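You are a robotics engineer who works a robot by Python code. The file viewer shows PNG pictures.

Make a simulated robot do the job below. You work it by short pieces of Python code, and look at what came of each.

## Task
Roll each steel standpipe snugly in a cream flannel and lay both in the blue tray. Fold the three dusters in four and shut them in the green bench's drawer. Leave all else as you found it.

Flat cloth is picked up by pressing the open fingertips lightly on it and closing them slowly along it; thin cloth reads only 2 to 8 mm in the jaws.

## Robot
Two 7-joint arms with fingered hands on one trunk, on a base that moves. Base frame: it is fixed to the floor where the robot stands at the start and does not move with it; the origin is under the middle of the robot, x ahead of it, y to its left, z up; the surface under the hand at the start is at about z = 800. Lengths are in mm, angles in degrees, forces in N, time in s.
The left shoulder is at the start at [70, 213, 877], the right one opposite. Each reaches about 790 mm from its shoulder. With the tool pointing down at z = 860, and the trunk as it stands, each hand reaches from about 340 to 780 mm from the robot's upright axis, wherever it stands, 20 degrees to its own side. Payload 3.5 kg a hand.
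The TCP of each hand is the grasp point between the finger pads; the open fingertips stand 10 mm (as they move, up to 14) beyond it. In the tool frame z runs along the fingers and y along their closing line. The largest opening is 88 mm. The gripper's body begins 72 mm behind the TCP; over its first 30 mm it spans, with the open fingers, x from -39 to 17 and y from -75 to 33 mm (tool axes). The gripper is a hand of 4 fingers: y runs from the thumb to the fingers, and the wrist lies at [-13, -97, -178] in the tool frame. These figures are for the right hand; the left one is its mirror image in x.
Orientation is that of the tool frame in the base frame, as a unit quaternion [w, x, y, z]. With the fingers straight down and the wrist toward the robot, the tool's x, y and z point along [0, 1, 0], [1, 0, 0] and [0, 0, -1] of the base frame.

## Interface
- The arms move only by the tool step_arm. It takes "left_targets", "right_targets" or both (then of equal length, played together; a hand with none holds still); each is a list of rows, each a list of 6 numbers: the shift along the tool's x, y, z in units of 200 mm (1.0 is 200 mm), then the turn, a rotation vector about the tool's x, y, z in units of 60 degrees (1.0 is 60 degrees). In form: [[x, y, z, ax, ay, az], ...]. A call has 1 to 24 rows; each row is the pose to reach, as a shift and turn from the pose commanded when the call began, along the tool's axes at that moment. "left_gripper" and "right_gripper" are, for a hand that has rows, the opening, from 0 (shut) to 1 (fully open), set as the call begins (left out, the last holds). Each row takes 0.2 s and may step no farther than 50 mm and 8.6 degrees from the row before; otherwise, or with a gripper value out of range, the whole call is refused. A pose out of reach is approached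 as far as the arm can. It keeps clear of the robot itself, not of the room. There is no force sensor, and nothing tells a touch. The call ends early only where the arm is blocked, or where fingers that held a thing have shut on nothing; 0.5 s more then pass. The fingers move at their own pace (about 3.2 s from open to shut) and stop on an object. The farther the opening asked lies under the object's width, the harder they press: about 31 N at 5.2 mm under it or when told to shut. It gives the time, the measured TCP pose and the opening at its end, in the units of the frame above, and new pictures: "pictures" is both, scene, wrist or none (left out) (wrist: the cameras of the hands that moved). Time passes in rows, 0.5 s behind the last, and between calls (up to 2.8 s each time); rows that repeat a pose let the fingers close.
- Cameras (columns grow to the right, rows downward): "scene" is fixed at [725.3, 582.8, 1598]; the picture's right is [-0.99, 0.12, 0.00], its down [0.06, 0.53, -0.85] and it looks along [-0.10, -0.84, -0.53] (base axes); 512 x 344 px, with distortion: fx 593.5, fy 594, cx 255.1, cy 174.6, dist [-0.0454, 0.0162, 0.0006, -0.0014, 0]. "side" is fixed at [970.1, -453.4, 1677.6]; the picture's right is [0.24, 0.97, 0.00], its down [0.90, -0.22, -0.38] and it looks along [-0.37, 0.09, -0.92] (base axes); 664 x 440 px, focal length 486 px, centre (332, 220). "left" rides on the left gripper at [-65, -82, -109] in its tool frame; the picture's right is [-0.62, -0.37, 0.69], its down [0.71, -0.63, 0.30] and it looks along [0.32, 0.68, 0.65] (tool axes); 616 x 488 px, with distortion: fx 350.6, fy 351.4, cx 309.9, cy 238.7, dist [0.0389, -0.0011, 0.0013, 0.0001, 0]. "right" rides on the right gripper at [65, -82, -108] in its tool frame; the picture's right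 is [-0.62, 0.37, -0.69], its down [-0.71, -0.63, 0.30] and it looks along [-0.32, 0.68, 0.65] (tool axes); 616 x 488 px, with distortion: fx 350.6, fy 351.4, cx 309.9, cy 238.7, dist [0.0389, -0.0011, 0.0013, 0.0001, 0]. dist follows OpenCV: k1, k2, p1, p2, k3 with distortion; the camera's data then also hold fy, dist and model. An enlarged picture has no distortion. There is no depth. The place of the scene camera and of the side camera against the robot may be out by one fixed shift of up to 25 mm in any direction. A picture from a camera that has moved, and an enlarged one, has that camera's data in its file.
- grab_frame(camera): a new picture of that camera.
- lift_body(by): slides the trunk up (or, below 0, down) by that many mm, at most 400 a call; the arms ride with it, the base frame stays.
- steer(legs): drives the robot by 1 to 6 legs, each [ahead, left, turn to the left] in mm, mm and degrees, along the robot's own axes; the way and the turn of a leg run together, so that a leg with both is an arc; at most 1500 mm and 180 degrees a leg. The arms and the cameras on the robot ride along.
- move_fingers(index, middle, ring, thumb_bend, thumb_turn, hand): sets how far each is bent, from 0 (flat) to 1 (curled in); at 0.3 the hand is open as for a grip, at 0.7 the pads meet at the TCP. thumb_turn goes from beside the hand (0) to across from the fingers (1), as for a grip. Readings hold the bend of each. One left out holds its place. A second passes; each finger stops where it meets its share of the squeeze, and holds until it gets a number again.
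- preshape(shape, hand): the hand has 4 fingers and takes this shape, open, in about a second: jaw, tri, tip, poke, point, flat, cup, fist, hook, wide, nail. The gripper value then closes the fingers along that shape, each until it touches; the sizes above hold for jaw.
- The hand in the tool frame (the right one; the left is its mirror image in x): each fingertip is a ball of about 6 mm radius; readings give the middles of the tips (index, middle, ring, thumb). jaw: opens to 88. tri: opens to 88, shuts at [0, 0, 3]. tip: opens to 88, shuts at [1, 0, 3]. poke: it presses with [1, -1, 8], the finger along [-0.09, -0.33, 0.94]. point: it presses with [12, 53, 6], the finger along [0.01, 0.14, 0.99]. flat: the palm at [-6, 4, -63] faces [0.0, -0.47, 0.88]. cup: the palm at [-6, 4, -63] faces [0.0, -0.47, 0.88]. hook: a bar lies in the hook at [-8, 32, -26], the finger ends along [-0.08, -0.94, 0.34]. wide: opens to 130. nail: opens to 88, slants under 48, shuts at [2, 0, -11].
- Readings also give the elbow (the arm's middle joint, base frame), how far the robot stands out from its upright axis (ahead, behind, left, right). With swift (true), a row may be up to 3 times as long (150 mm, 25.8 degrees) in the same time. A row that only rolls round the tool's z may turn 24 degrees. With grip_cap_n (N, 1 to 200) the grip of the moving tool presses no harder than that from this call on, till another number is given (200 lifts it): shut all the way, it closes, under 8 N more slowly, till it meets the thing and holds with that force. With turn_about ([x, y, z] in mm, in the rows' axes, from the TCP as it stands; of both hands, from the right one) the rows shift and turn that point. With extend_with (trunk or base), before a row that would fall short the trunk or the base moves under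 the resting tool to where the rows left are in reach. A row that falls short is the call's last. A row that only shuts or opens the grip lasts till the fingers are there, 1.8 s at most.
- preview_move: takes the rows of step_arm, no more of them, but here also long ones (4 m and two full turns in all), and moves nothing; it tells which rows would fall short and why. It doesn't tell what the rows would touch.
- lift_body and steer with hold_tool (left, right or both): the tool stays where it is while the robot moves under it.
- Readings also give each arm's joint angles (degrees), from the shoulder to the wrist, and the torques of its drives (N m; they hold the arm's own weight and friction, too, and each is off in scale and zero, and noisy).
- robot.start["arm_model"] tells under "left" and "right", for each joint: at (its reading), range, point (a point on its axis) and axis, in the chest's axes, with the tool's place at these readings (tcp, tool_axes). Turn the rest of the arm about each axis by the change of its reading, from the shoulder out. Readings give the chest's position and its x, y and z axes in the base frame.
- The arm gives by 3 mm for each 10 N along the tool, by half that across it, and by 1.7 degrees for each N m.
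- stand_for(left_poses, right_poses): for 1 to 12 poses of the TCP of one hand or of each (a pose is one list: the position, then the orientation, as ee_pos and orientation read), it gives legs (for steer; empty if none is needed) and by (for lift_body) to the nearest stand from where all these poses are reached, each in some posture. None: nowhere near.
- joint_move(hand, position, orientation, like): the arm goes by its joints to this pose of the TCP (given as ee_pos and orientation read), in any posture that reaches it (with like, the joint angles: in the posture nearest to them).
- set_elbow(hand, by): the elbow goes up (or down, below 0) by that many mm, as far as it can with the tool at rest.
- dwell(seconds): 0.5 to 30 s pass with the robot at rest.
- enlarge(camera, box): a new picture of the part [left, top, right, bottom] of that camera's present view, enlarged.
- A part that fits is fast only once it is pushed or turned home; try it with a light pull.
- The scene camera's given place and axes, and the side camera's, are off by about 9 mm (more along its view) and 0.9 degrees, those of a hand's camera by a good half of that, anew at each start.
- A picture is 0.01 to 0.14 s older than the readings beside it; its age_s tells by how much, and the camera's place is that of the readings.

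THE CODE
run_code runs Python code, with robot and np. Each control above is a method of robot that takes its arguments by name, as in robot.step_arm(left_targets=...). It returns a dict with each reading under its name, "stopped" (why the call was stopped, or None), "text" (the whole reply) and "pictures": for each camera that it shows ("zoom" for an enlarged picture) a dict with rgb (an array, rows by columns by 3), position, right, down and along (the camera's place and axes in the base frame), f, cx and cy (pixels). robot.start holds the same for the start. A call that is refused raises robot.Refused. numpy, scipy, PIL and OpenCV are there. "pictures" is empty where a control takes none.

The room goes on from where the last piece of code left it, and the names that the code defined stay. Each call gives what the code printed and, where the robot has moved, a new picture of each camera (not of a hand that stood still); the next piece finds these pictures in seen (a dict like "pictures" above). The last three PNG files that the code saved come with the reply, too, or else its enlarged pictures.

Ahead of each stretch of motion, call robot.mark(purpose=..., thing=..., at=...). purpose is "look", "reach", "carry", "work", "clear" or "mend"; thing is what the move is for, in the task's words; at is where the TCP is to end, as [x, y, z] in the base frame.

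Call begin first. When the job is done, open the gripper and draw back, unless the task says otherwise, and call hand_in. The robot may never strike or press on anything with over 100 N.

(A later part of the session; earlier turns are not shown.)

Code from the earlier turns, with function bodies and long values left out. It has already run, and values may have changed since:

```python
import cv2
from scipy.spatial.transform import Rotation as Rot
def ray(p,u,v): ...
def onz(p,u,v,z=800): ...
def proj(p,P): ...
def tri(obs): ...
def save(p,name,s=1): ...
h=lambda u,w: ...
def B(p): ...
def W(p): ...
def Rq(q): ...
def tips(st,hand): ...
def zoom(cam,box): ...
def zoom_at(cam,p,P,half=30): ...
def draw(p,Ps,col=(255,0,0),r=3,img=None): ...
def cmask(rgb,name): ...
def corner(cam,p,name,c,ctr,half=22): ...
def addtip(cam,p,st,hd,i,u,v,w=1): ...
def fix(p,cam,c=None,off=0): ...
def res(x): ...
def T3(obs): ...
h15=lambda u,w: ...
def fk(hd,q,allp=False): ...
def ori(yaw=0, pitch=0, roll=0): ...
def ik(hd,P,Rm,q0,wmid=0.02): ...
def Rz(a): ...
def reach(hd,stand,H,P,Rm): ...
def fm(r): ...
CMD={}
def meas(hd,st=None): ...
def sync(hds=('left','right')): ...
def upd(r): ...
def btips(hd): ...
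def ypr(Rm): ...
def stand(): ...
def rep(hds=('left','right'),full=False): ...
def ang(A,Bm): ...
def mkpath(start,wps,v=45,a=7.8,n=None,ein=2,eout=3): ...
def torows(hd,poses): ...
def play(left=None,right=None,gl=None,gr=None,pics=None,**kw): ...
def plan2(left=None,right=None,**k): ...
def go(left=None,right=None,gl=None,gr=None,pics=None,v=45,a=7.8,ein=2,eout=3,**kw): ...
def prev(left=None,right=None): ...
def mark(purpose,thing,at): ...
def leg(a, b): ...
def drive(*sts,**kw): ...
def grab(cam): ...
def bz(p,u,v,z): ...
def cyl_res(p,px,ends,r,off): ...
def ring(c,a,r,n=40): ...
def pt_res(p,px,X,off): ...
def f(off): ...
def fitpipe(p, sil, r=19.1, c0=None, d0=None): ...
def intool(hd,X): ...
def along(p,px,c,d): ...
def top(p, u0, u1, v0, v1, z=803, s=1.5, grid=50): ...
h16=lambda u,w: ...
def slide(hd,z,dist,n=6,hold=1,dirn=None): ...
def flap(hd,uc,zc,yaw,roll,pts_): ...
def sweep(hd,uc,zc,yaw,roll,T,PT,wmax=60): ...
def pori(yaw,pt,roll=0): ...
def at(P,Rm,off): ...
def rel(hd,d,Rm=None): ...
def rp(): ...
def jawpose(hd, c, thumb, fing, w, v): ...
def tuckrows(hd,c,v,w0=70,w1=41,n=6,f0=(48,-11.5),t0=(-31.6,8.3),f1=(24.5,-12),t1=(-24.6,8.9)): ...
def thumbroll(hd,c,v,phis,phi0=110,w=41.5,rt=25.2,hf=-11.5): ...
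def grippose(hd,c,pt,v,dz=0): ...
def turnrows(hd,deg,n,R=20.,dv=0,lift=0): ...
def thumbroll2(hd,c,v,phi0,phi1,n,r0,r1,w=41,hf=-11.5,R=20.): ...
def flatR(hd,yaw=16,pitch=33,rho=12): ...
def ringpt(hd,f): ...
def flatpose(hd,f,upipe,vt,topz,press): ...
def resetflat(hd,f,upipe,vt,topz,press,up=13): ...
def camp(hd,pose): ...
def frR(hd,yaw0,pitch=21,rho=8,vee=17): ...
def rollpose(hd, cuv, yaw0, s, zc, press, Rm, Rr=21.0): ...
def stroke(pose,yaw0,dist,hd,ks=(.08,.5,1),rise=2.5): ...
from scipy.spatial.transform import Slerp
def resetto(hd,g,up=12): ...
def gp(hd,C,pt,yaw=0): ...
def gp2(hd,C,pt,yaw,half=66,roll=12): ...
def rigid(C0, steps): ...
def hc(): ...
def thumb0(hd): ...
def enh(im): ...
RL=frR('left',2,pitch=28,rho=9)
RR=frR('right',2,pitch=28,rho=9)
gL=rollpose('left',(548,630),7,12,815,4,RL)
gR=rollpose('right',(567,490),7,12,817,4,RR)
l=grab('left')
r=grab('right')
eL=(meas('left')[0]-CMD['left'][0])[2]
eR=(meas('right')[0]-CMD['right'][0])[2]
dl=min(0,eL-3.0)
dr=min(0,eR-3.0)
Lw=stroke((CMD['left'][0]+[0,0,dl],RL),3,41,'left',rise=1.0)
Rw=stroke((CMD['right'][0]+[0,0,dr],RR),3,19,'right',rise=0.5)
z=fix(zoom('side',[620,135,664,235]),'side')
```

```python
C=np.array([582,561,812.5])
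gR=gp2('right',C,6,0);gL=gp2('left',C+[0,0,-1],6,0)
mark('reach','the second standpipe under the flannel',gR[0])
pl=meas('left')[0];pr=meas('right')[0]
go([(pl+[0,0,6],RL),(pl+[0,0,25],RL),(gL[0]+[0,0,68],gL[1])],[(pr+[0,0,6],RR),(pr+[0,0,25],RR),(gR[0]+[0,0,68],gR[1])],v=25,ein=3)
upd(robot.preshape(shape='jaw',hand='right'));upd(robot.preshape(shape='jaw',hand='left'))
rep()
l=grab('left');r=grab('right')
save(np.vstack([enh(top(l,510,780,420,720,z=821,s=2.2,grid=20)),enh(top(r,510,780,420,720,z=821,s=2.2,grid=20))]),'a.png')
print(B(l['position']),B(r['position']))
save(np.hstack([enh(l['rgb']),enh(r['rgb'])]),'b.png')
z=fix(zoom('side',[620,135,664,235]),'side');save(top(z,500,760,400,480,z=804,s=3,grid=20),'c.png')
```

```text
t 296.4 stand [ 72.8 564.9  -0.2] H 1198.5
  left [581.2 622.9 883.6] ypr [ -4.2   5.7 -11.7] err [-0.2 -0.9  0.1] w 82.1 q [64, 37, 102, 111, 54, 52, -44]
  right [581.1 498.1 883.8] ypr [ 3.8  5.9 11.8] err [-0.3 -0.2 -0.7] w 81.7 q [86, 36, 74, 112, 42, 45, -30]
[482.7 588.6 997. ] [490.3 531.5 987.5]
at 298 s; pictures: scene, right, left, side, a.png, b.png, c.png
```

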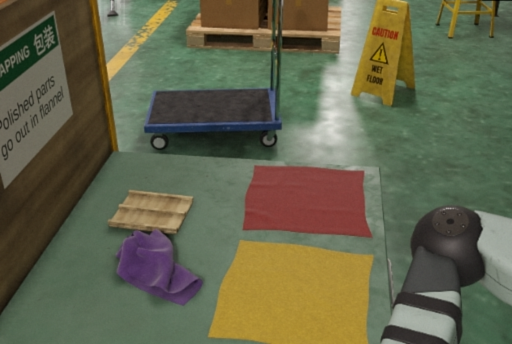

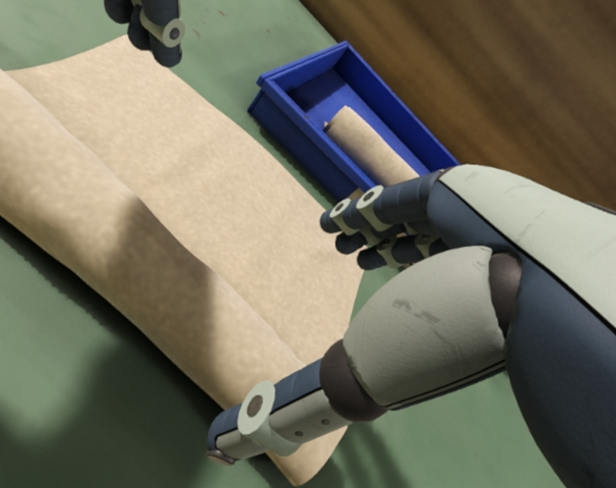

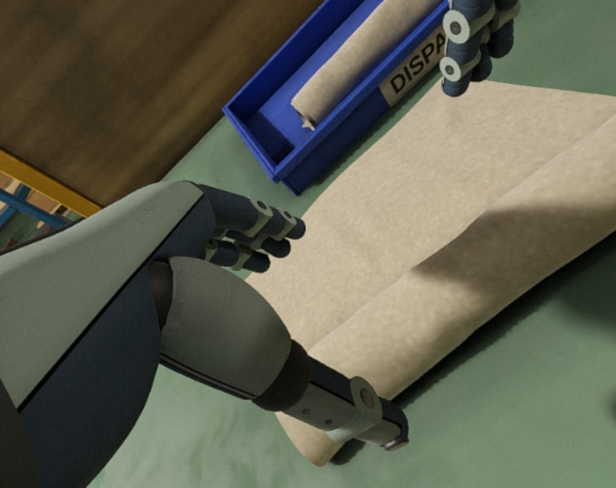

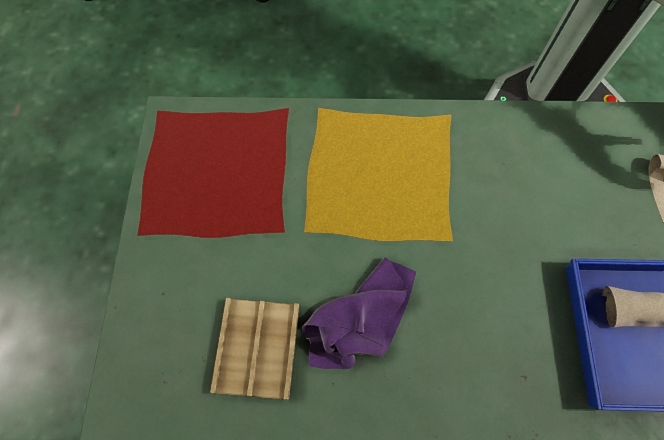

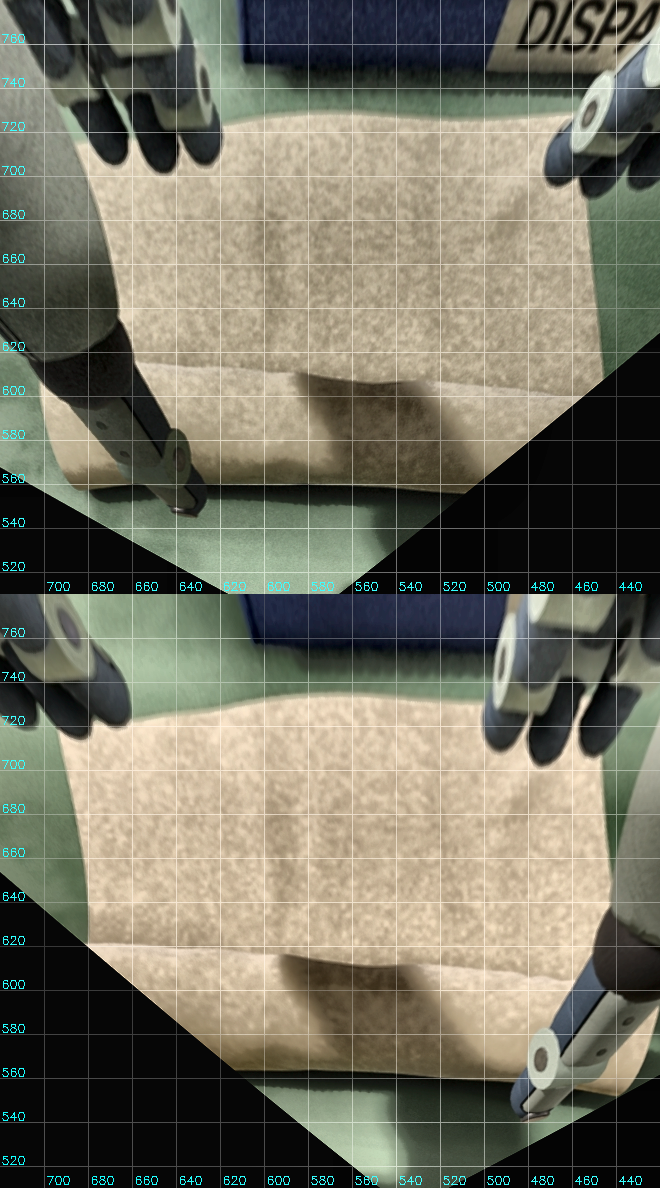

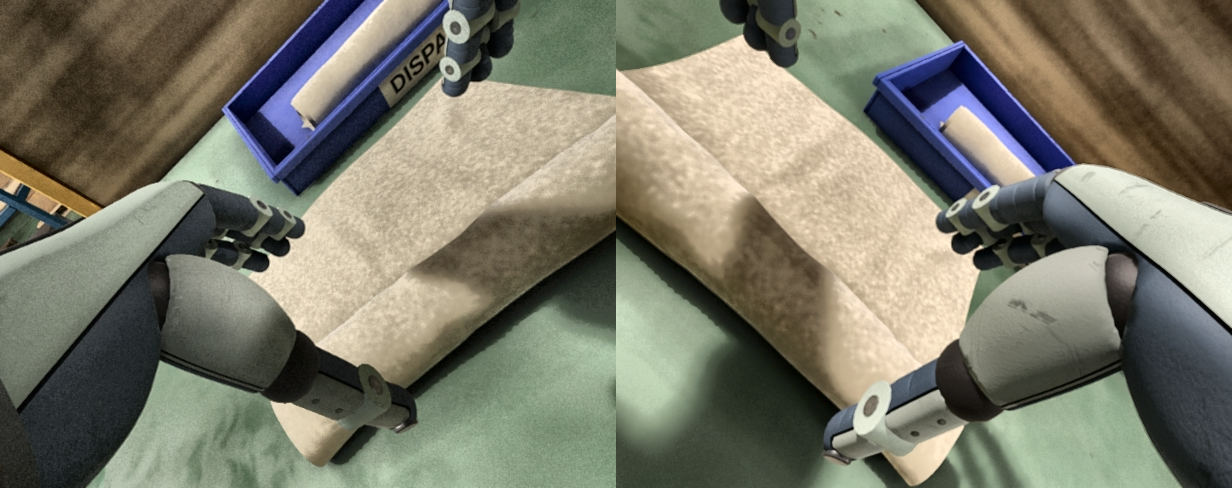

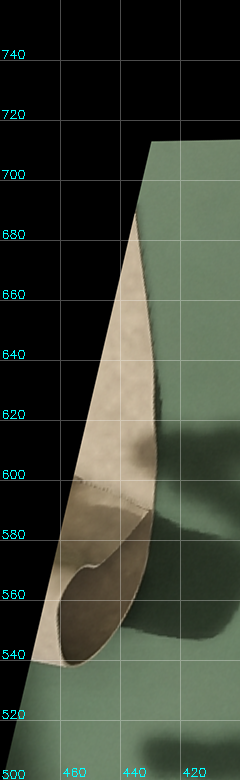

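```python
def cradle(hd,A,pt,yaw,depth=9,half=66,roll=12):
    # A: middle of the pipe's axis
    sg=1 if hd=='right' else -1
    Rm=Rz(yaw)@pori(4*sg,pt,roll*sg);c=np.array(A,float)+Rz(yaw)@np.array([depth*np.sin(np.radians(pt)),-sg*half,-depth*np.cos(np.radians(pt))])
    return c-Rm@np.array([-4*sg,0,3.3]),Rm
A=np.array([583.,561,821.5]);dzl=np.array([0,0,-1.2])
gR=cradle('right',A+[2,0,0],1,-3);gL=cradle('left',A+dzl+[3,0,0],0,-3)
go([(gL[0]+[0,0,25],gL[1]),gL],[(gR[0]+[0,0,25],gR[1]),gR],gl=72,gr=66,v=18)
rep(full=True)
n=7
Lw=[cradle('left',A+dzl+[3*(1-min(1,i/5)),0,0],2*min(1,i/n),-3) for i in range(1,n+2)]
Rw=[cradle('right',A+[2*(1-min(1,i/5)),0,0],1+8*min(1,i/n)**1.5,-3) for i in range(1,n+2)]
mark('work','roll the second standpipe in the cream flannel',Rw[-1][0]+[-65,0,0])
play(Lw,Rw,gl=29,gr=29,grip_cap_n=11)
rep(full=True);print(btips('left'),btips('right'))
z=fix(zoom('side',[620,135,664,235]),'side');save(top(z,500,760,400,480,z=804,s=3,grid=20),'c.png')
```

```text
t 302.5 stand [ 72.8 564.9  -0.2] H 1198.2
  left [589.  622.1 815.4] ypr [ -7.2  -0.1 -12.1] err [-0.  -1.6  0. ] w 70.1 q [60, 35, 98, 99, 41, 43, -57]
    tips [[-4.9, 41.6, 4.2], [8.4, 41.6, 3.5], [22.7, 41.7, 0.2], [0.5, -43.2, 1.8]] z [812.2 810.1 810.3 813.6] bend [0.37, 0.37, 0.38, 0.39, 0.98] tq [12.76, 1.51, 6.99, 2.54, -0.97, 0.1, 0.05]
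  right [581.5 497.4 817. ] ypr [ 0.9  0.8 12. ] err [-0.  -1.   0.4] w 65.5 q [79, 32, 71, 102, 36, 43, -34]
    tips [[4.9, 38.9, 3.0], [-9.5, 39.2, 3.1], [-23.2, 38.8, 1.0], [0.7, -39.5, 3.0]] z [815.6 812.6 811.7 813.6] bend [0.4, 0.4, 0.4, 0.41, 0.99] tq [12.49, 1.08, 5.62, 1.41, -0.63, 0.24, 0.06]
t 305.2 stand [ 72.8 564.9  -0.2] H 1198.2
  left [586.2 622.9 815.6] ypr [ -7.1   1.9 -12. ] err [-0.  -0.8  0.2] w 31.5 q [59, 36, 96, 101, 37, 45, -59]
    tips [[-6.3, 20.8, 3.3], [9.1, 20.9, 2.7], [22.8, 17.7, 0.8], [-1.3, -24.6, 2.3]] z [814.4 811.8 810.7 812.8] bend [0.56, 0.57, 0.59, 0.55, 1.0] tq [13.41, 3.13, 7.45, 2.46, -1.02, 0.33, 0.0]
  right [580.8 498.  816.9] ypr [ 1.   8.9 11.5] err [ 0.5 -0.3  0.3] w 33.1 q [79, 33, 64, 106, 21, 53, -42]
    tips [[5.5, 22.9, 2.9], [-8.1, 21.5, 2.8], [-22.6, 20.9, 0.8], [0.0, -22.0, 2.0]] z [818.7 815.9 814.9 811.6] bend [0.55, 0.56, 0.57, 0.54, 1.0] tq [12.5, 1.2, 5.47, 0.83, -0.99, 0.62, 0.02]
[[606.1 613.5 814.4]
 [608.1 628.6 811.8]
 [606.7 642.7 810.7]
 [561.7 624.2 812.8]] [[603.6 504.3 818.7]
 [602.8 491.  815.9]
 [602.6 476.4 814.9]
 [559.3 498.  811.6]]
at 305 s; pictures: scene, right, left, side, c.png
```

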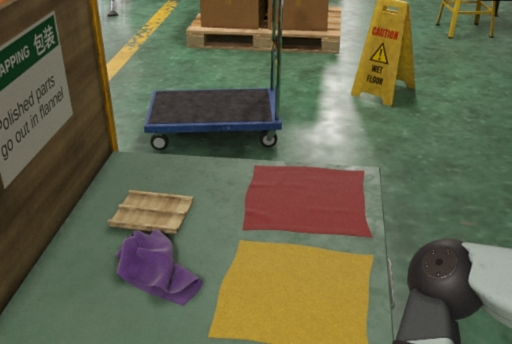

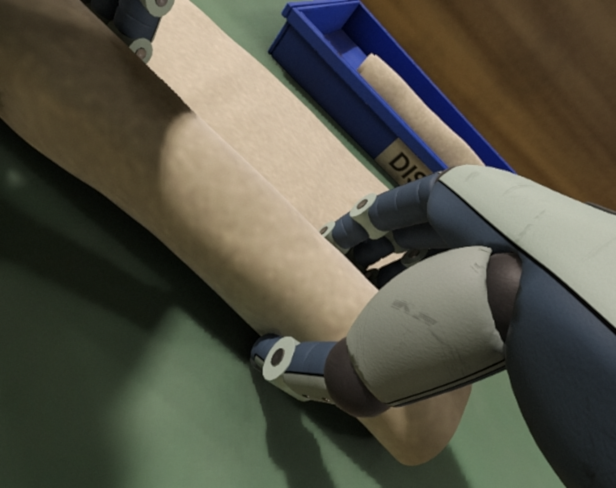

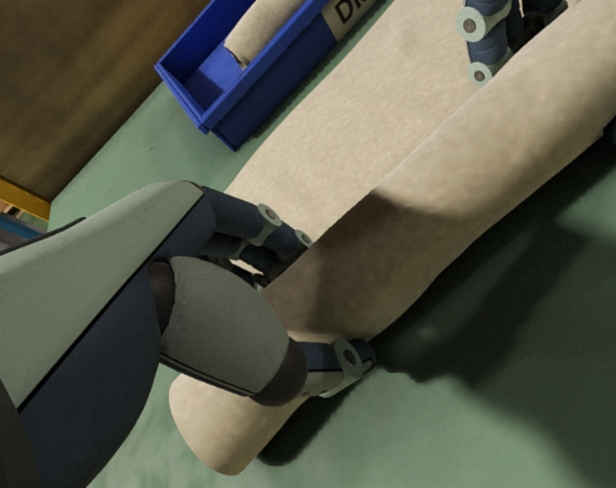

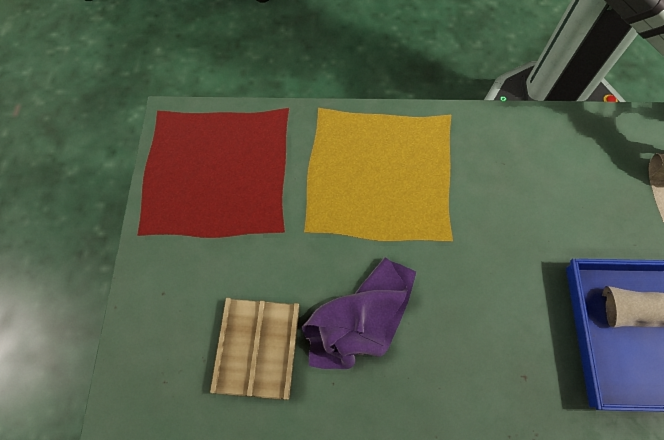

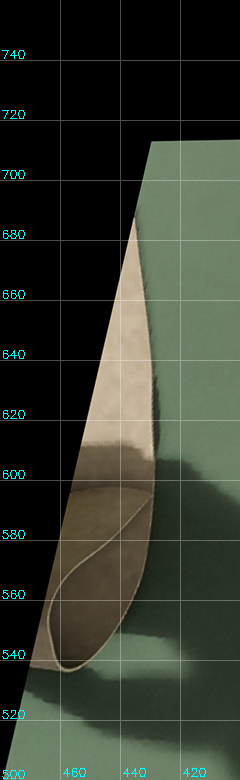

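```python
def cr2(u,z,ptl,ptr,yaw=-3,v=561,zr=0):
    return cradle('left',np.array([u,v,z])+dzl,ptl,yaw,13.5),cradle('right',np.array([u,v,z+zr]),ptr,yaw,13.5)
W1=[cr2(580,836,2,7),cr2(572,851,1,1)]
go([w[0] for w in W1],[w[1] for w in W1],v=9)
z=fix(zoom('side',[620,130,664,230]),'side');im1=top(z,490,750,400,500,z=804,s=3,grid=20)
W2=[cr2(582,843,0,-5),cr2(596,832,-2,-12,zr=1),cr2(603,826,-4,-15,zr=2.5)]
go([w[0] for w in W2],[w[1] for w in W2],v=8)
rep(full=True)
z=fix(zoom('side',[620,135,664,235]),'side');im2=top(z,490,750,400,500,z=804,s=3,grid=20)
save(np.hstack([im1,im2]),'c.png')
```

```text
t 309.0 stand [ 72.8 564.9  -0.2] H 1198.2
  left [605.2 622.9 815.7] ypr [ -7.   -4.  -12.3] err [-0.2 -0.9  0.3] w 31.0 q [62, 32, 99, 92, 47, 38, -55]
    tips [[-6.3, 20.8, 3.3], [9.1, 20.9, 2.7], [22.9, 18.6, 1.4], [-0.5, -24.3, 2.7]] z [812.4 809.7 808.2 814.9] bend [0.56, 0.58, 0.58, 0.55, 1.0] tq [14.12, 0.44, 7.63, 2.28, -1.41, 0.34, -0.02]
  right [597.3 498.2 820.2] ypr [  1.  -15.1  13. ] err [ 0.3 -0.2  0.8] w 32.5 q [81, 26, 76, 87, 50, 20, -30]
    tips [[4.6, 22.1, 2.4], [-9.4, 21.2, 3.0], [-23.8, 20.0, -0.5], [0.0, -22.0, 2.0]] z [813.2 809.8 810.3 824. ] bend [0.55, 0.56, 0.57, 0.55, 1.0] tq [14.24, -0.31, 6.21, 0.64, -0.6, -0.11, 0.09]
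at 309 s; pictures: scene, right, left, side, c.png
```

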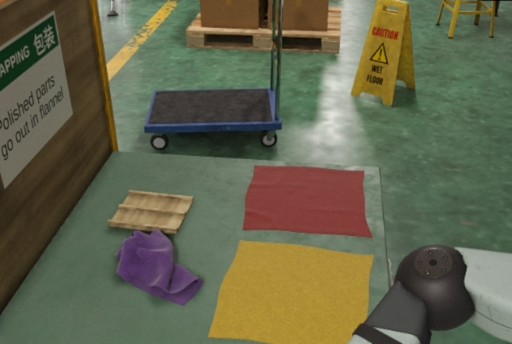

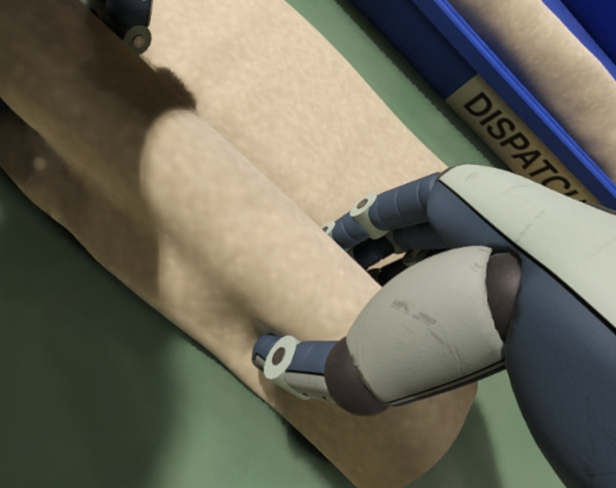

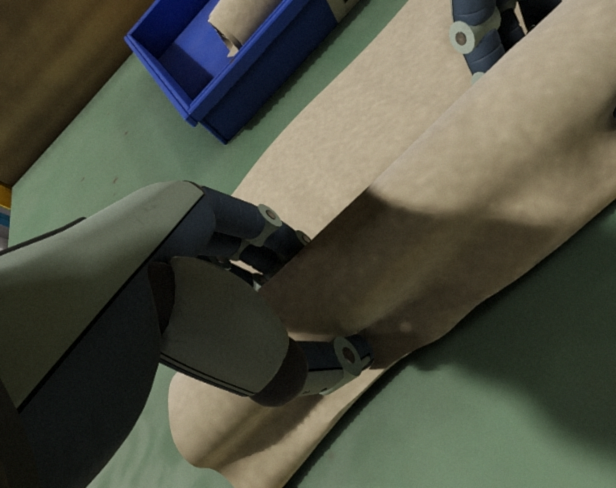

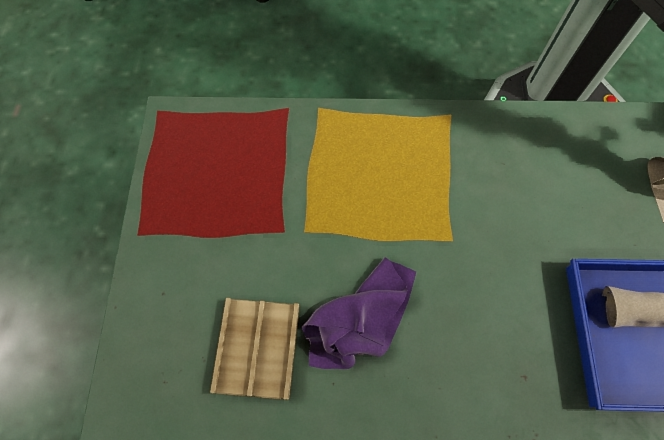

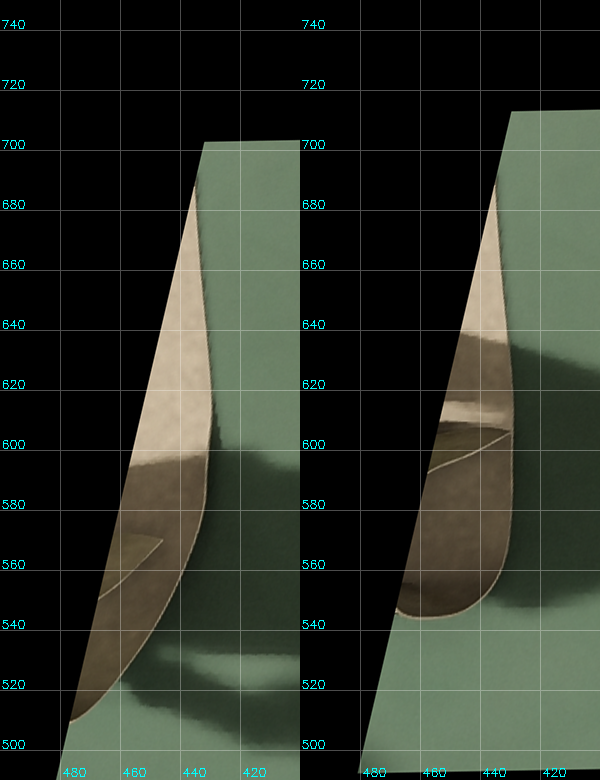

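```python
W3=[cr2(590,826,-4,-15,zr=2.2),cr2(560,825.7,-4,-15,zr=2.0),cr2(517,825.7,-4,-15,yaw=-2,zr=2.0)]
go([w[0] for w in W3],[w[1] for w in W3],v=13)
rep(full=True)
z=fix(zoom('side',[610,105,664,225]),'side');im2=top(z,440,700,400,500,z=804,s=3,grid=20)
save(im2,'c.png')
l=grab('left');r=grab('right')
save(np.vstack([enh(top(l,480,740,420,720,z=800.5,s=2.2,grid=20)),enh(top(r,480,740,420,720,z=800.5,s=2.2,grid=20))]),'a.png')
```

```text
t 311.6 stand [ 72.8 564.9  -0.2] H 1198.2
  left [518.  623.2 815.6] ypr [ -6.1  -4.2 -12.5] err [-0.3 -0.6  0.5] w 30.4 q [57, 38, 99, 112, 52, 50, -44]
    tips [[-6.3, 20.8, 3.3], [9.1, 20.9, 2.7], [22.9, 18.6, 1.4], [-1.9, -23.9, 1.8]] z [812.2 809.5 807.9 816. ] bend [0.56, 0.58, 0.58, 0.55, 1.0] tq [12.47, 2.41, 7.52, 2.96, -0.91, 0.56, 0.05]
  right [512.4 498.  818.9] ypr [  1.8 -14.9  13.1] err [ 0.2 -0.3  0.3] w 32.5 q [80, 33, 76, 108, 54, 32, -20]
    tips [[4.6, 22.1, 2.4], [-9.4, 21.2, 3.0], [-23.8, 20.0, -0.5], [0.0, -22.0, 2.0]] z [812.  808.6 809.  822.7] bend [0.55, 0.56, 0.57, 0.55, 1.0] tq [11.94, 0.97, 5.59, 1.07, -0.38, 0.17, 0.01]
at 312 s; pictures: scene, right, left, side, c.png, a.png
```

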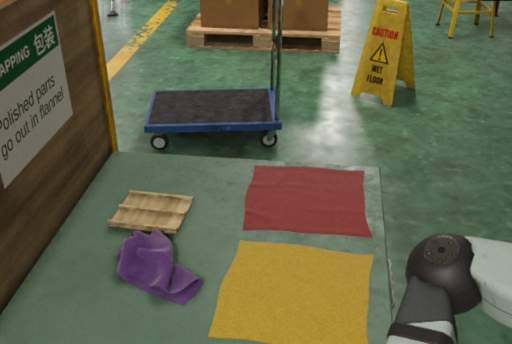

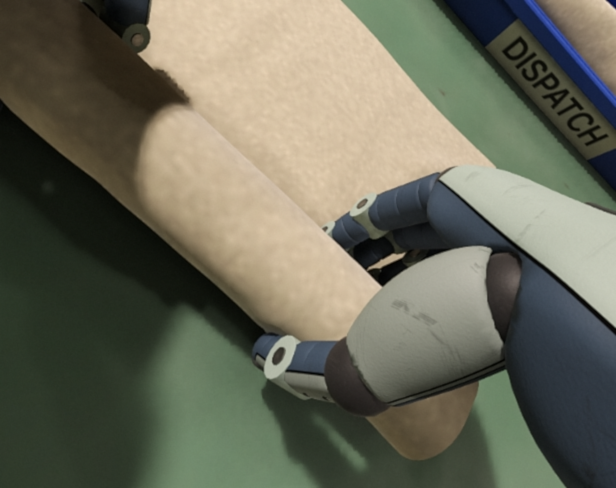

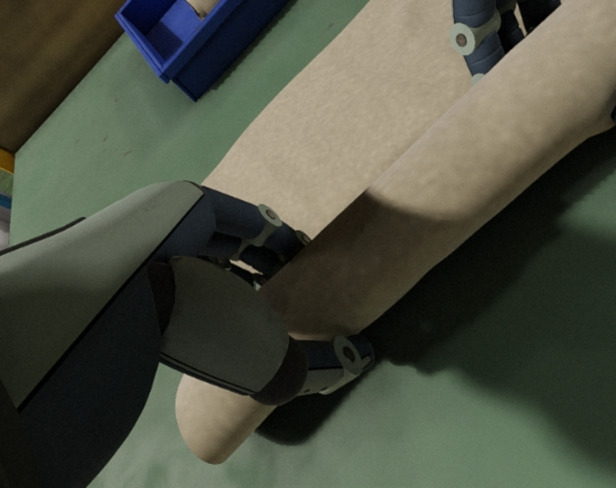

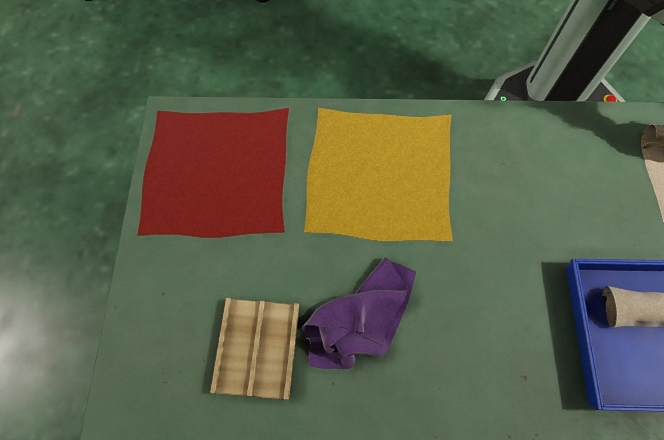

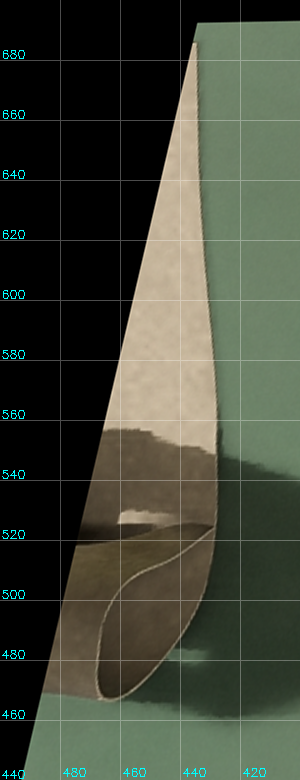

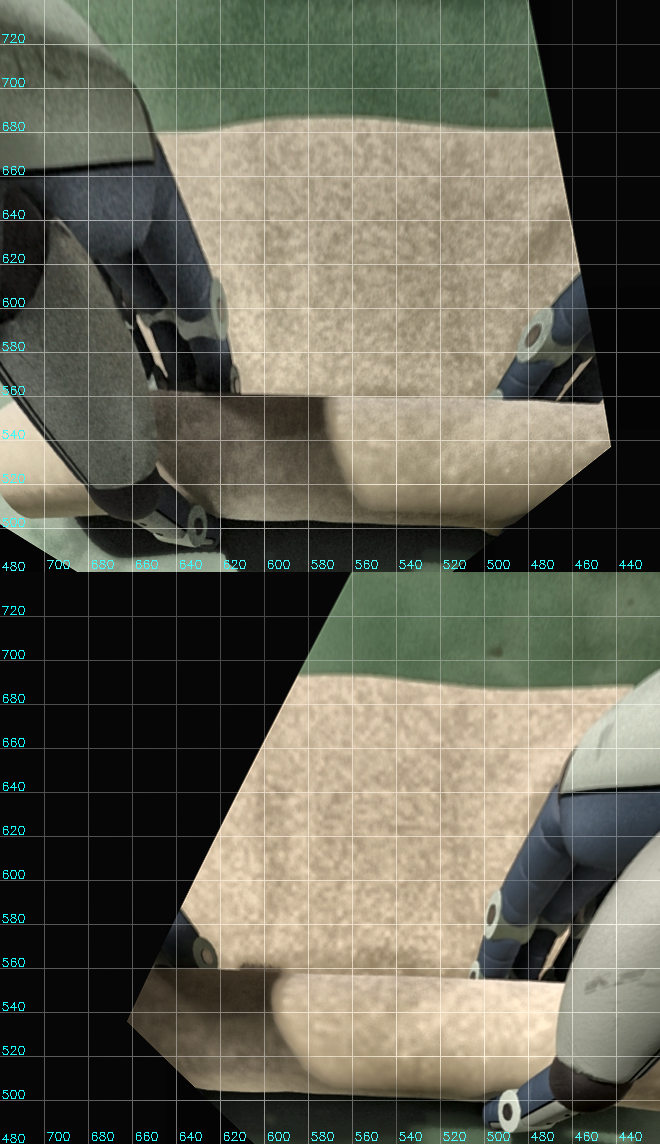

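```python
RL=frR('left',-1,pitch=25,rho=9);RR=frR('right',-1,pitch=25,rho=9)
gL=rollpose('left',(519.5,632),-2,8,815.5,4.5,RL);print(gL[0],camp('left',gL),camp('right',CMD['right']))
mark('reach','roll the second standpipe in the cream flannel',gL[0])
rows=[cradle('left',np.array([517,561,825.7+dz])+dzl,pt,-2,13.5) for dz,pt in((0.3,-3),(1,-1.5),(2,0),(3,1),(6,2),(14,3),(28,4))]
play(rows,None,gl=62)
p,Rm=CMD['left'];Rh=Slerp([0,1],Rot.from_matrix([Rm,RL]))(.35).as_matrix()
go([(p+[-3,2,22],Rm),(p+[-16,4,42],Rh)],None,v=25,ein=0)
upd(robot.preshape(shape='flat',hand='left'))
go([(gL[0]+[0,0,30],RL),(gL[0]+[0,0,10],RL),gL],None,v=20)
rep(full=True)
```

```text
[459.5 616.  788.1] [328.8 600.3 860.8] [462.5 535.4 955.6]
t 318.7 stand [ 72.8 564.9  -0.2] H 1198.4
  left [460.2 614.2 789.3] ypr [-13.2  24.9 -10.1] err [ 0.6 -1.8  1.2] w 0.0 q [46, 36, 55, 116, -71, 46, -134]
    tips [[-9.8, 82.2, -20.1], [9.0, 89.5, -16.9], [28.0, 82.2, -21.2], [-34.1, 47.3, -40.0]] z [843.4 840.6 838.4 850.3] bend [0.0, 0.0, 0.0, 0.7, 0.0] tq [6.6, 2.73, 2.54, 3.6, -0.39, -0.44, 0.08]
  right [512.  497.7 818.8] ypr [  2.  -15.1  13.1] err [-0.1 -0.6  0.2] w 31.5 q [80, 33, 76, 108, 54, 32, -20]
    tips [[4.6, 22.1, 2.4], [-9.4, 21.2, 3.0], [-23.8, 20.0, -0.5], [1.1, -20.8, 1.8]] z [811.8 808.4 808.8 822.8] bend [0.55, 0.56, 0.57, 0.56, 1.0] tq [12.19, 0.57, 6.17, 1.1, -0.84, 0.36, 0.05]
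at 319 s; pictures: scene, left, side
```

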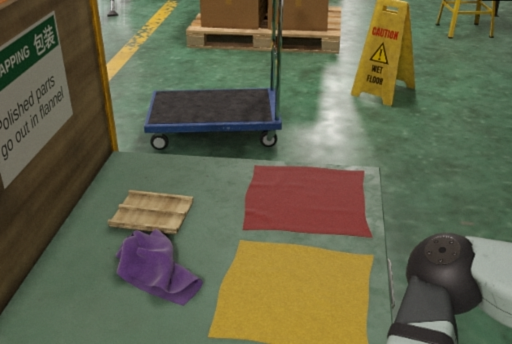

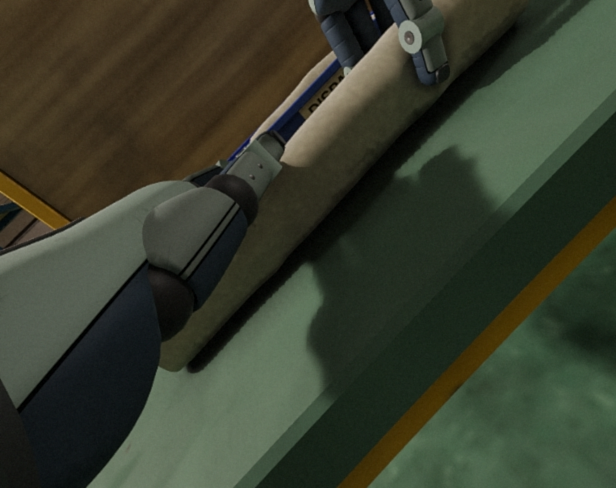

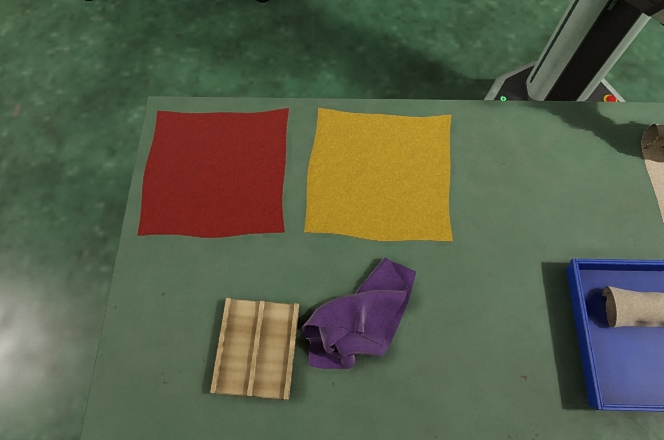

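```python
gR=rollpose('right',(515,490),-2,8,817,5,RR)
mark('reach','roll the second standpipe in the cream flannel',gR[0])
rows=[cradle('right',np.array([517,561,827.7+dz]),pt,-2,13.5) for dz,pt in((0.3,-14.5),(1,-13),(2,-11),(3,-8),(6,-5),(14,-2),(28,1))]
play([rel('left',[0,0,-1]),rel('left',[0,0,-2])],rows,gr=62)
p,Rm=CMD['right'];Rh=Slerp([0,1],Rot.from_matrix([Rm,RR]))(.35).as_matrix()
go(None,[(p+[-3,-2,22],Rm),(p+[-14,-4,42],Rh)],v=25,ein=0)
upd(robot.preshape(shape='flat',hand='right'))
go(None,[(gR[0]+[0,0,30],RR),(gR[0]+[0,0,10],RR),gR],v=20)
rep(full=True)
z=fix(zoom('side',[610,105,664,225]),'side');im2=top(z,440,700,400,500,z=804,s=3,grid=20)
save(im2,'c.png')
```

```text
t 326.1 stand [ 72.8 564.9  -0.2] H 1198.8
  left [459.4 615.5 786.9] ypr [-13.2  24.9 -10.1] err [-0.1 -0.5  0.8] w 0.0 q [45, 36, 56, 115, -70, 45, -134]
    tips [[-9.7, 80.4, -20.9], [9.0, 89.5, -16.9], [28.3, 83.2, -21.2], [-34.1, 47.3, -40.0]] z [840.9 838.2 836.3 847.9] bend [0.0, 0.0, 0.0, 0.7, 0.0] tq [6.5, 1.79, 2.97, 3.8, -0.71, -0.51, 0.02]
  right [455.9 508.1 791. ] ypr [11.2 25.   9.9] err [0.2 0.3 1.9] w 0.0 q [91, -20, 2, 120, -13, 92, -4]
    tips [[10.2, 80.7, -21.1], [-8.1, 90.3, -16.7], [-27.1, 83.7, -23.9], [34.3, 46.9, -38.6]] z [845.6 842.9 843.6 850.6] bend [0.0, 0.0, 0.0, 0.7, 0.0] tq [8.09, 0.8, 0.51, 1.9, -0.18, -0.16, 0.11]
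at 326 s; pictures: scene, right, side, c.png
```

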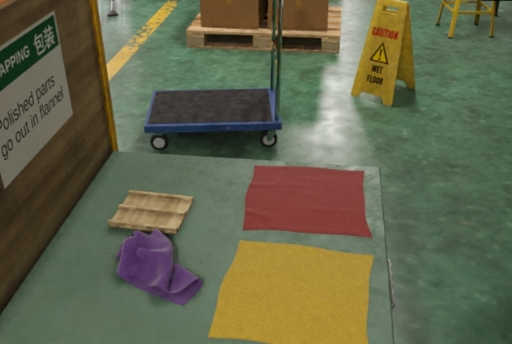

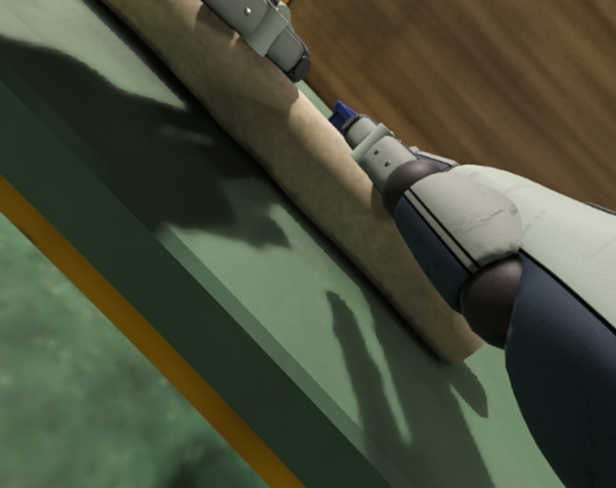

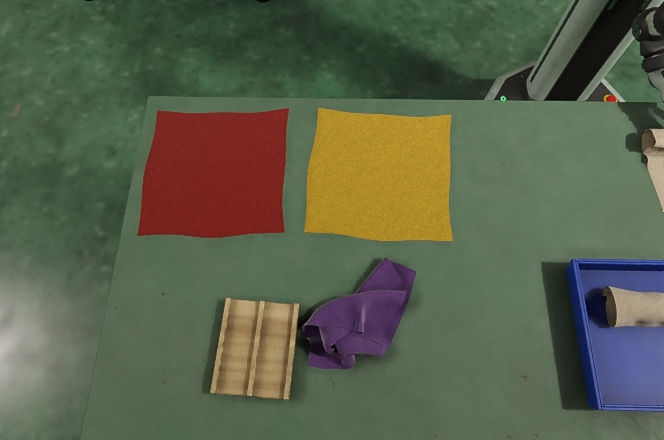

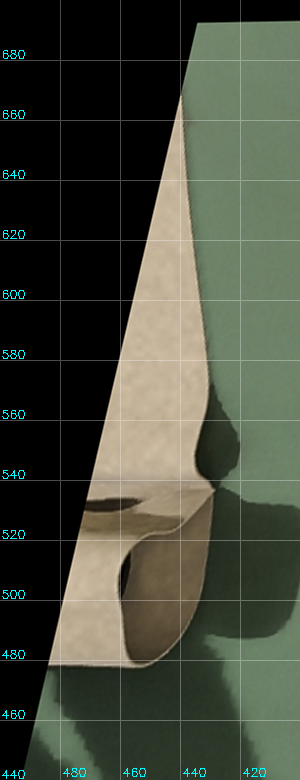

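```python
Lw=stroke((CMD['left'][0]+[0,0,-2.2],RL),-0.5,71,'left',rise=4.5);Rw=stroke((CMD['right'][0]+[0,0,-0.3],RR),-0.5,74,'right',rise=5)
mark('work','roll the second standpipe in the cream flannel',Rw[-1][0])
prev(Lw,Rw)
go(Lw,Rw,v=14)
rep(full=True)
z=fix(zoom('side',[610,115,664,235]),'side');im2=top(z,470,730,400,500,z=804,s=3,grid=20)
save(im2,'c.png')
```

```text
every row is in reach
left fingertips at the last pose, as now bent (base frame): [[790.0, 405.0, 827.0], [808.0, 416.0, 824.0], [812.0, 435.0, 822.0], [745.0, 406.0, 834.0]]
right fingertips at the last pose, as now bent (base frame): [[776.0, 338.0, 832.0], [786.0, 320.0, 829.0], [778.0, 301.0, 829.0], [737.0, 361.0, 838.0]]
t 329.5 stand [ 72.7 564.9  -0.2] H 1197.9
  left [598.2 611.1 783.5] ypr [-13.3  25.  -10.5] err [-1.6 -3.7 10.6] w 0.0 q [58, 34, 67, 95, -28, 40, -95]
    tips [[-9.7, 80.4, -20.9], [9.0, 89.5, -16.9], [27.8, 81.2, -20.0], [-32.6, 46.8, -38.4]] z [837.7 834.9 831.  842.9] bend [0.0, 0.0, 0.0, 0.32, 0.03] tq [5.49, 5.98, -0.83, -1.74, 2.04, 1.73, -0.39]
  right [601.6 506.9 786. ] ypr [11.  24.8 10.5] err [-0.3  0.3  8.3] w 0.0 q [95, -12, 0, 96, -18, 62, -9]
    tips [[10.2, 80.7, -21.1], [-9.1, 89.1, -16.0], [-27.4, 81.7, -20.2], [34.4, 46.9, -38.0]] z [840.3 836.1 833.7 845.3] bend [0.0, 0.0, 0.0, 0.7, 0.0] tq [7.35, 0.6, -0.55, 0.48, 0.81, -1.43, -0.31]
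at 330 s; pictures: scene, right, left, side, c.png
```

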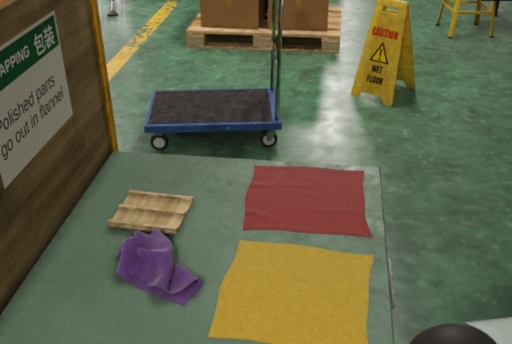

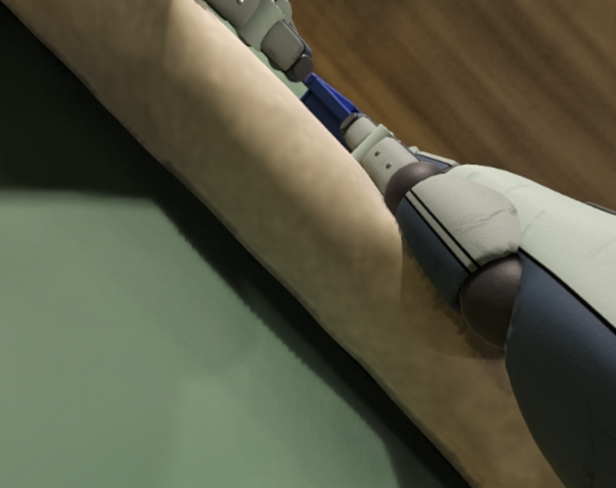

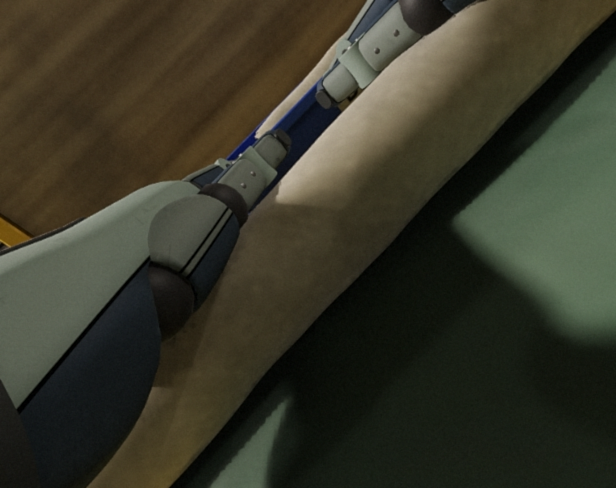

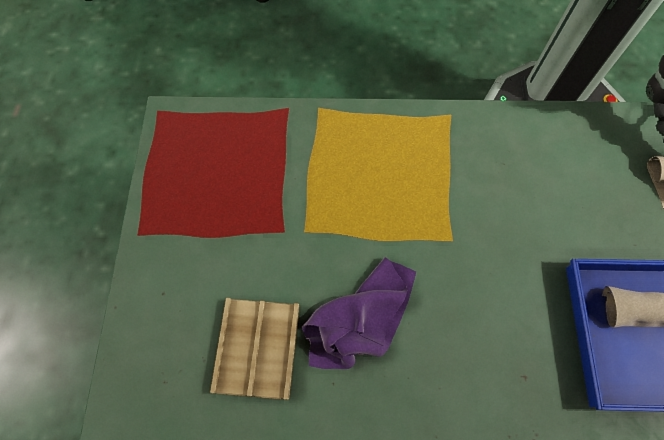

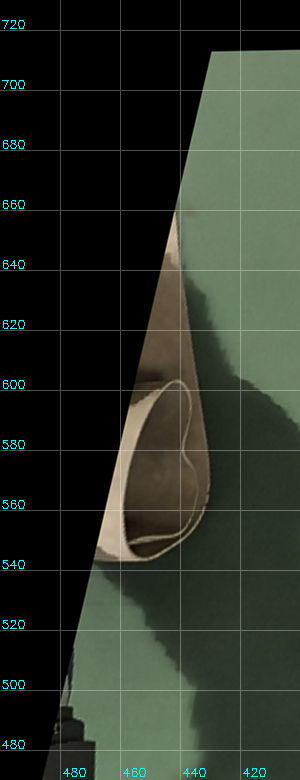

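```python
l=grab('left');r=grab('right')
save(np.vstack([enh(top(l,520,640,420,720,z=801,s=2.6,grid=20)),enh(top(r,520,640,420,720,z=801,s=2.6,grid=20))]),'a.png')
print(B(l['position']),B(r['position']),btips('left'),btips('right'))
```

```text
[464.1 597.3 857.9] [479.  526.9 855.1] [[658.7 590.9 837.7]
 [673.8 605.5 834.9]
 [671.  625.7 831. ]
 [615.8 581.2 842.9]] [[663.  525.1 840.3]
 [677.5 509.6 836.1]
 [674.1 489.8 833.7]
 [620.3 538.  845.3]]
at 330 s; pictures: a.png
```

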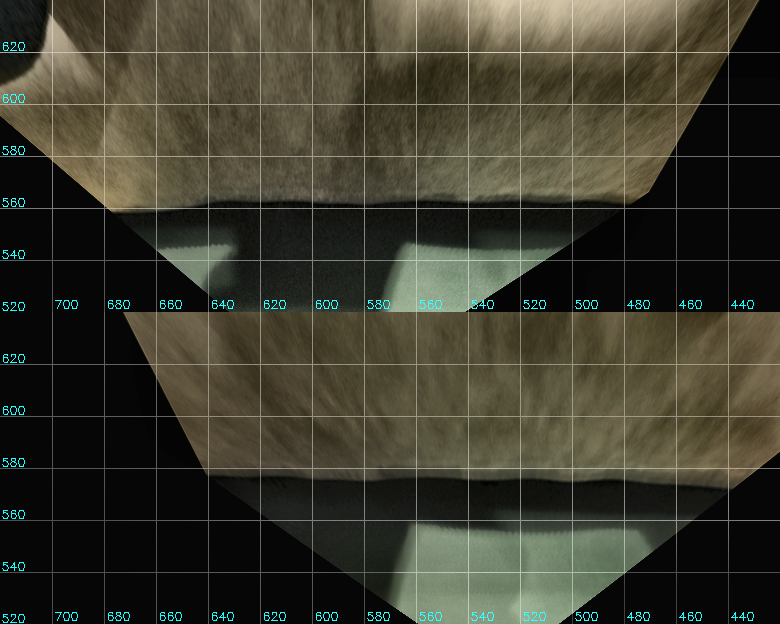

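```python
RL=frR('left',0,pitch=27,rho=9);RR=frR('right',0,pitch=27,rho=9)
gR=rollpose('right',(580,490),0,7,818.5,5,RR);gL=rollpose('left',(579,630),0,7,816,6,RL)
mark('reach','roll the second standpipe in the cream flannel',gR[0])
go([rel('left',[0,0,5.5])],resetto('right',gR),v=28)
go(resetto('left',gL),None,v=28)
rep(full=True)
eL=(meas('left')[0]-CMD['left'][0])[2];eR=(meas('right')[0]-CMD['right'][0])[2]
dl=np.clip(eL-2.2,-2,1);dr=np.clip(eR-2.2,-2,1)
Lw=stroke((CMD['left'][0]+[0,0,dl],RL),0,60,'left',rise=4);Rw=stroke((CMD['right'][0]+[0,0,dr],RR),0,60,'right',rise=4)
mark('work','roll the second standpipe in the cream flannel',Rw[-1][0])
go(Lw,Rw,v=16)
rep(full=True)
z=fix(zoom('side',[610,135,664,255]),'side');im2=top(z,520,760,400,500,z=804,s=3,grid=20)
save(im2,'c.png')
l=grab('left');r=grab('right')
save(np.vstack([enh(top(l,580,700,420,720,z=801,s=2.6,grid=20)),enh(top(r,580,700,420,720,z=801,s=2.6,grid=20))]),'a.png')
```

```text
t 333.6 stand [ 72.8 564.9  -0.2] H 1198.4
  left [519.6 611.8 786.3] ypr [-12.4  26.8 -10.2] err [ 0.5 -0.9  0.9] w 0.0 q [53, 35, 57, 107, -57, 47, -118]
    tips [[-9.7, 80.4, -20.9], [9.0, 89.5, -16.9], [26.2, 84.0, -21.5], [-35.4, 46.8, -40.2]] z [842.4 840.  838.9 848.3] bend [0.0, 0.0, 0.0, 0.7, 0.0] tq [7.75, 1.11, 3.4, 3.01, -0.78, -0.34, 0.03]
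  right [520.6 507.7 791.2] ypr [12.3 27.  10. ] err [0.4 0.5 2.3] w 0.0 q [93, -21, -7, 111, -31, 82, -14]
    tips [[10.2, 80.7, -21.1], [-9.1, 89.1, -16.0], [-27.6, 82.3, -21.4], [34.2, 46.5, -40.0]] z [847.9 844.2 843.  852.7] bend [0.0, 0.0, 0.0, 0.7, 0.0] tq [8.45, 0.8, 0.0, 1.36, -0.28, -0.26, 0.1]
t 336.1 stand [ 72.8 564.9  -0.2] H 1199.4
  left [638.1 610.8 782. ] ypr [-12.1  27.  -10.6] err [-0.1 -2.   4.9] w 0.0 q [59, 30, 68, 86, -26, 37, -92]
    tips [[-9.7, 80.4, -20.9], [9.0, 89.5, -16.9], [27.1, 82.5, -20.2], [-33.2, 48.4, -39.7]] z [838.4 836.  832.7 844.2] bend [0.0, 0.0, 0.0, 0.7, 0.0] tq [8.48, 2.46, 2.47, 0.45, 0.6, 0.3, -0.16]
  right [639.4 508.  786.8] ypr [12.1 27.  10.7] err [0.3 0.8 4.8] w 0.0 q [92, -10, -1, 87, -22, 58, -12]
    tips [[10.2, 80.7, -21.1], [-9.1, 89.1, -16.0], [-28.2, 82.0, -20.1], [35.5, 48.7, -39.7]] z [843.6 839.8 837.  849.5] bend [0.0, 0.0, 0.0, 0.7, 0.01] tq [9.93, 0.82, -0.39, 0.38, 0.5, -0.55, -0.2]
at 337 s; pictures: scene, right, left, side, c.png, a.png
```

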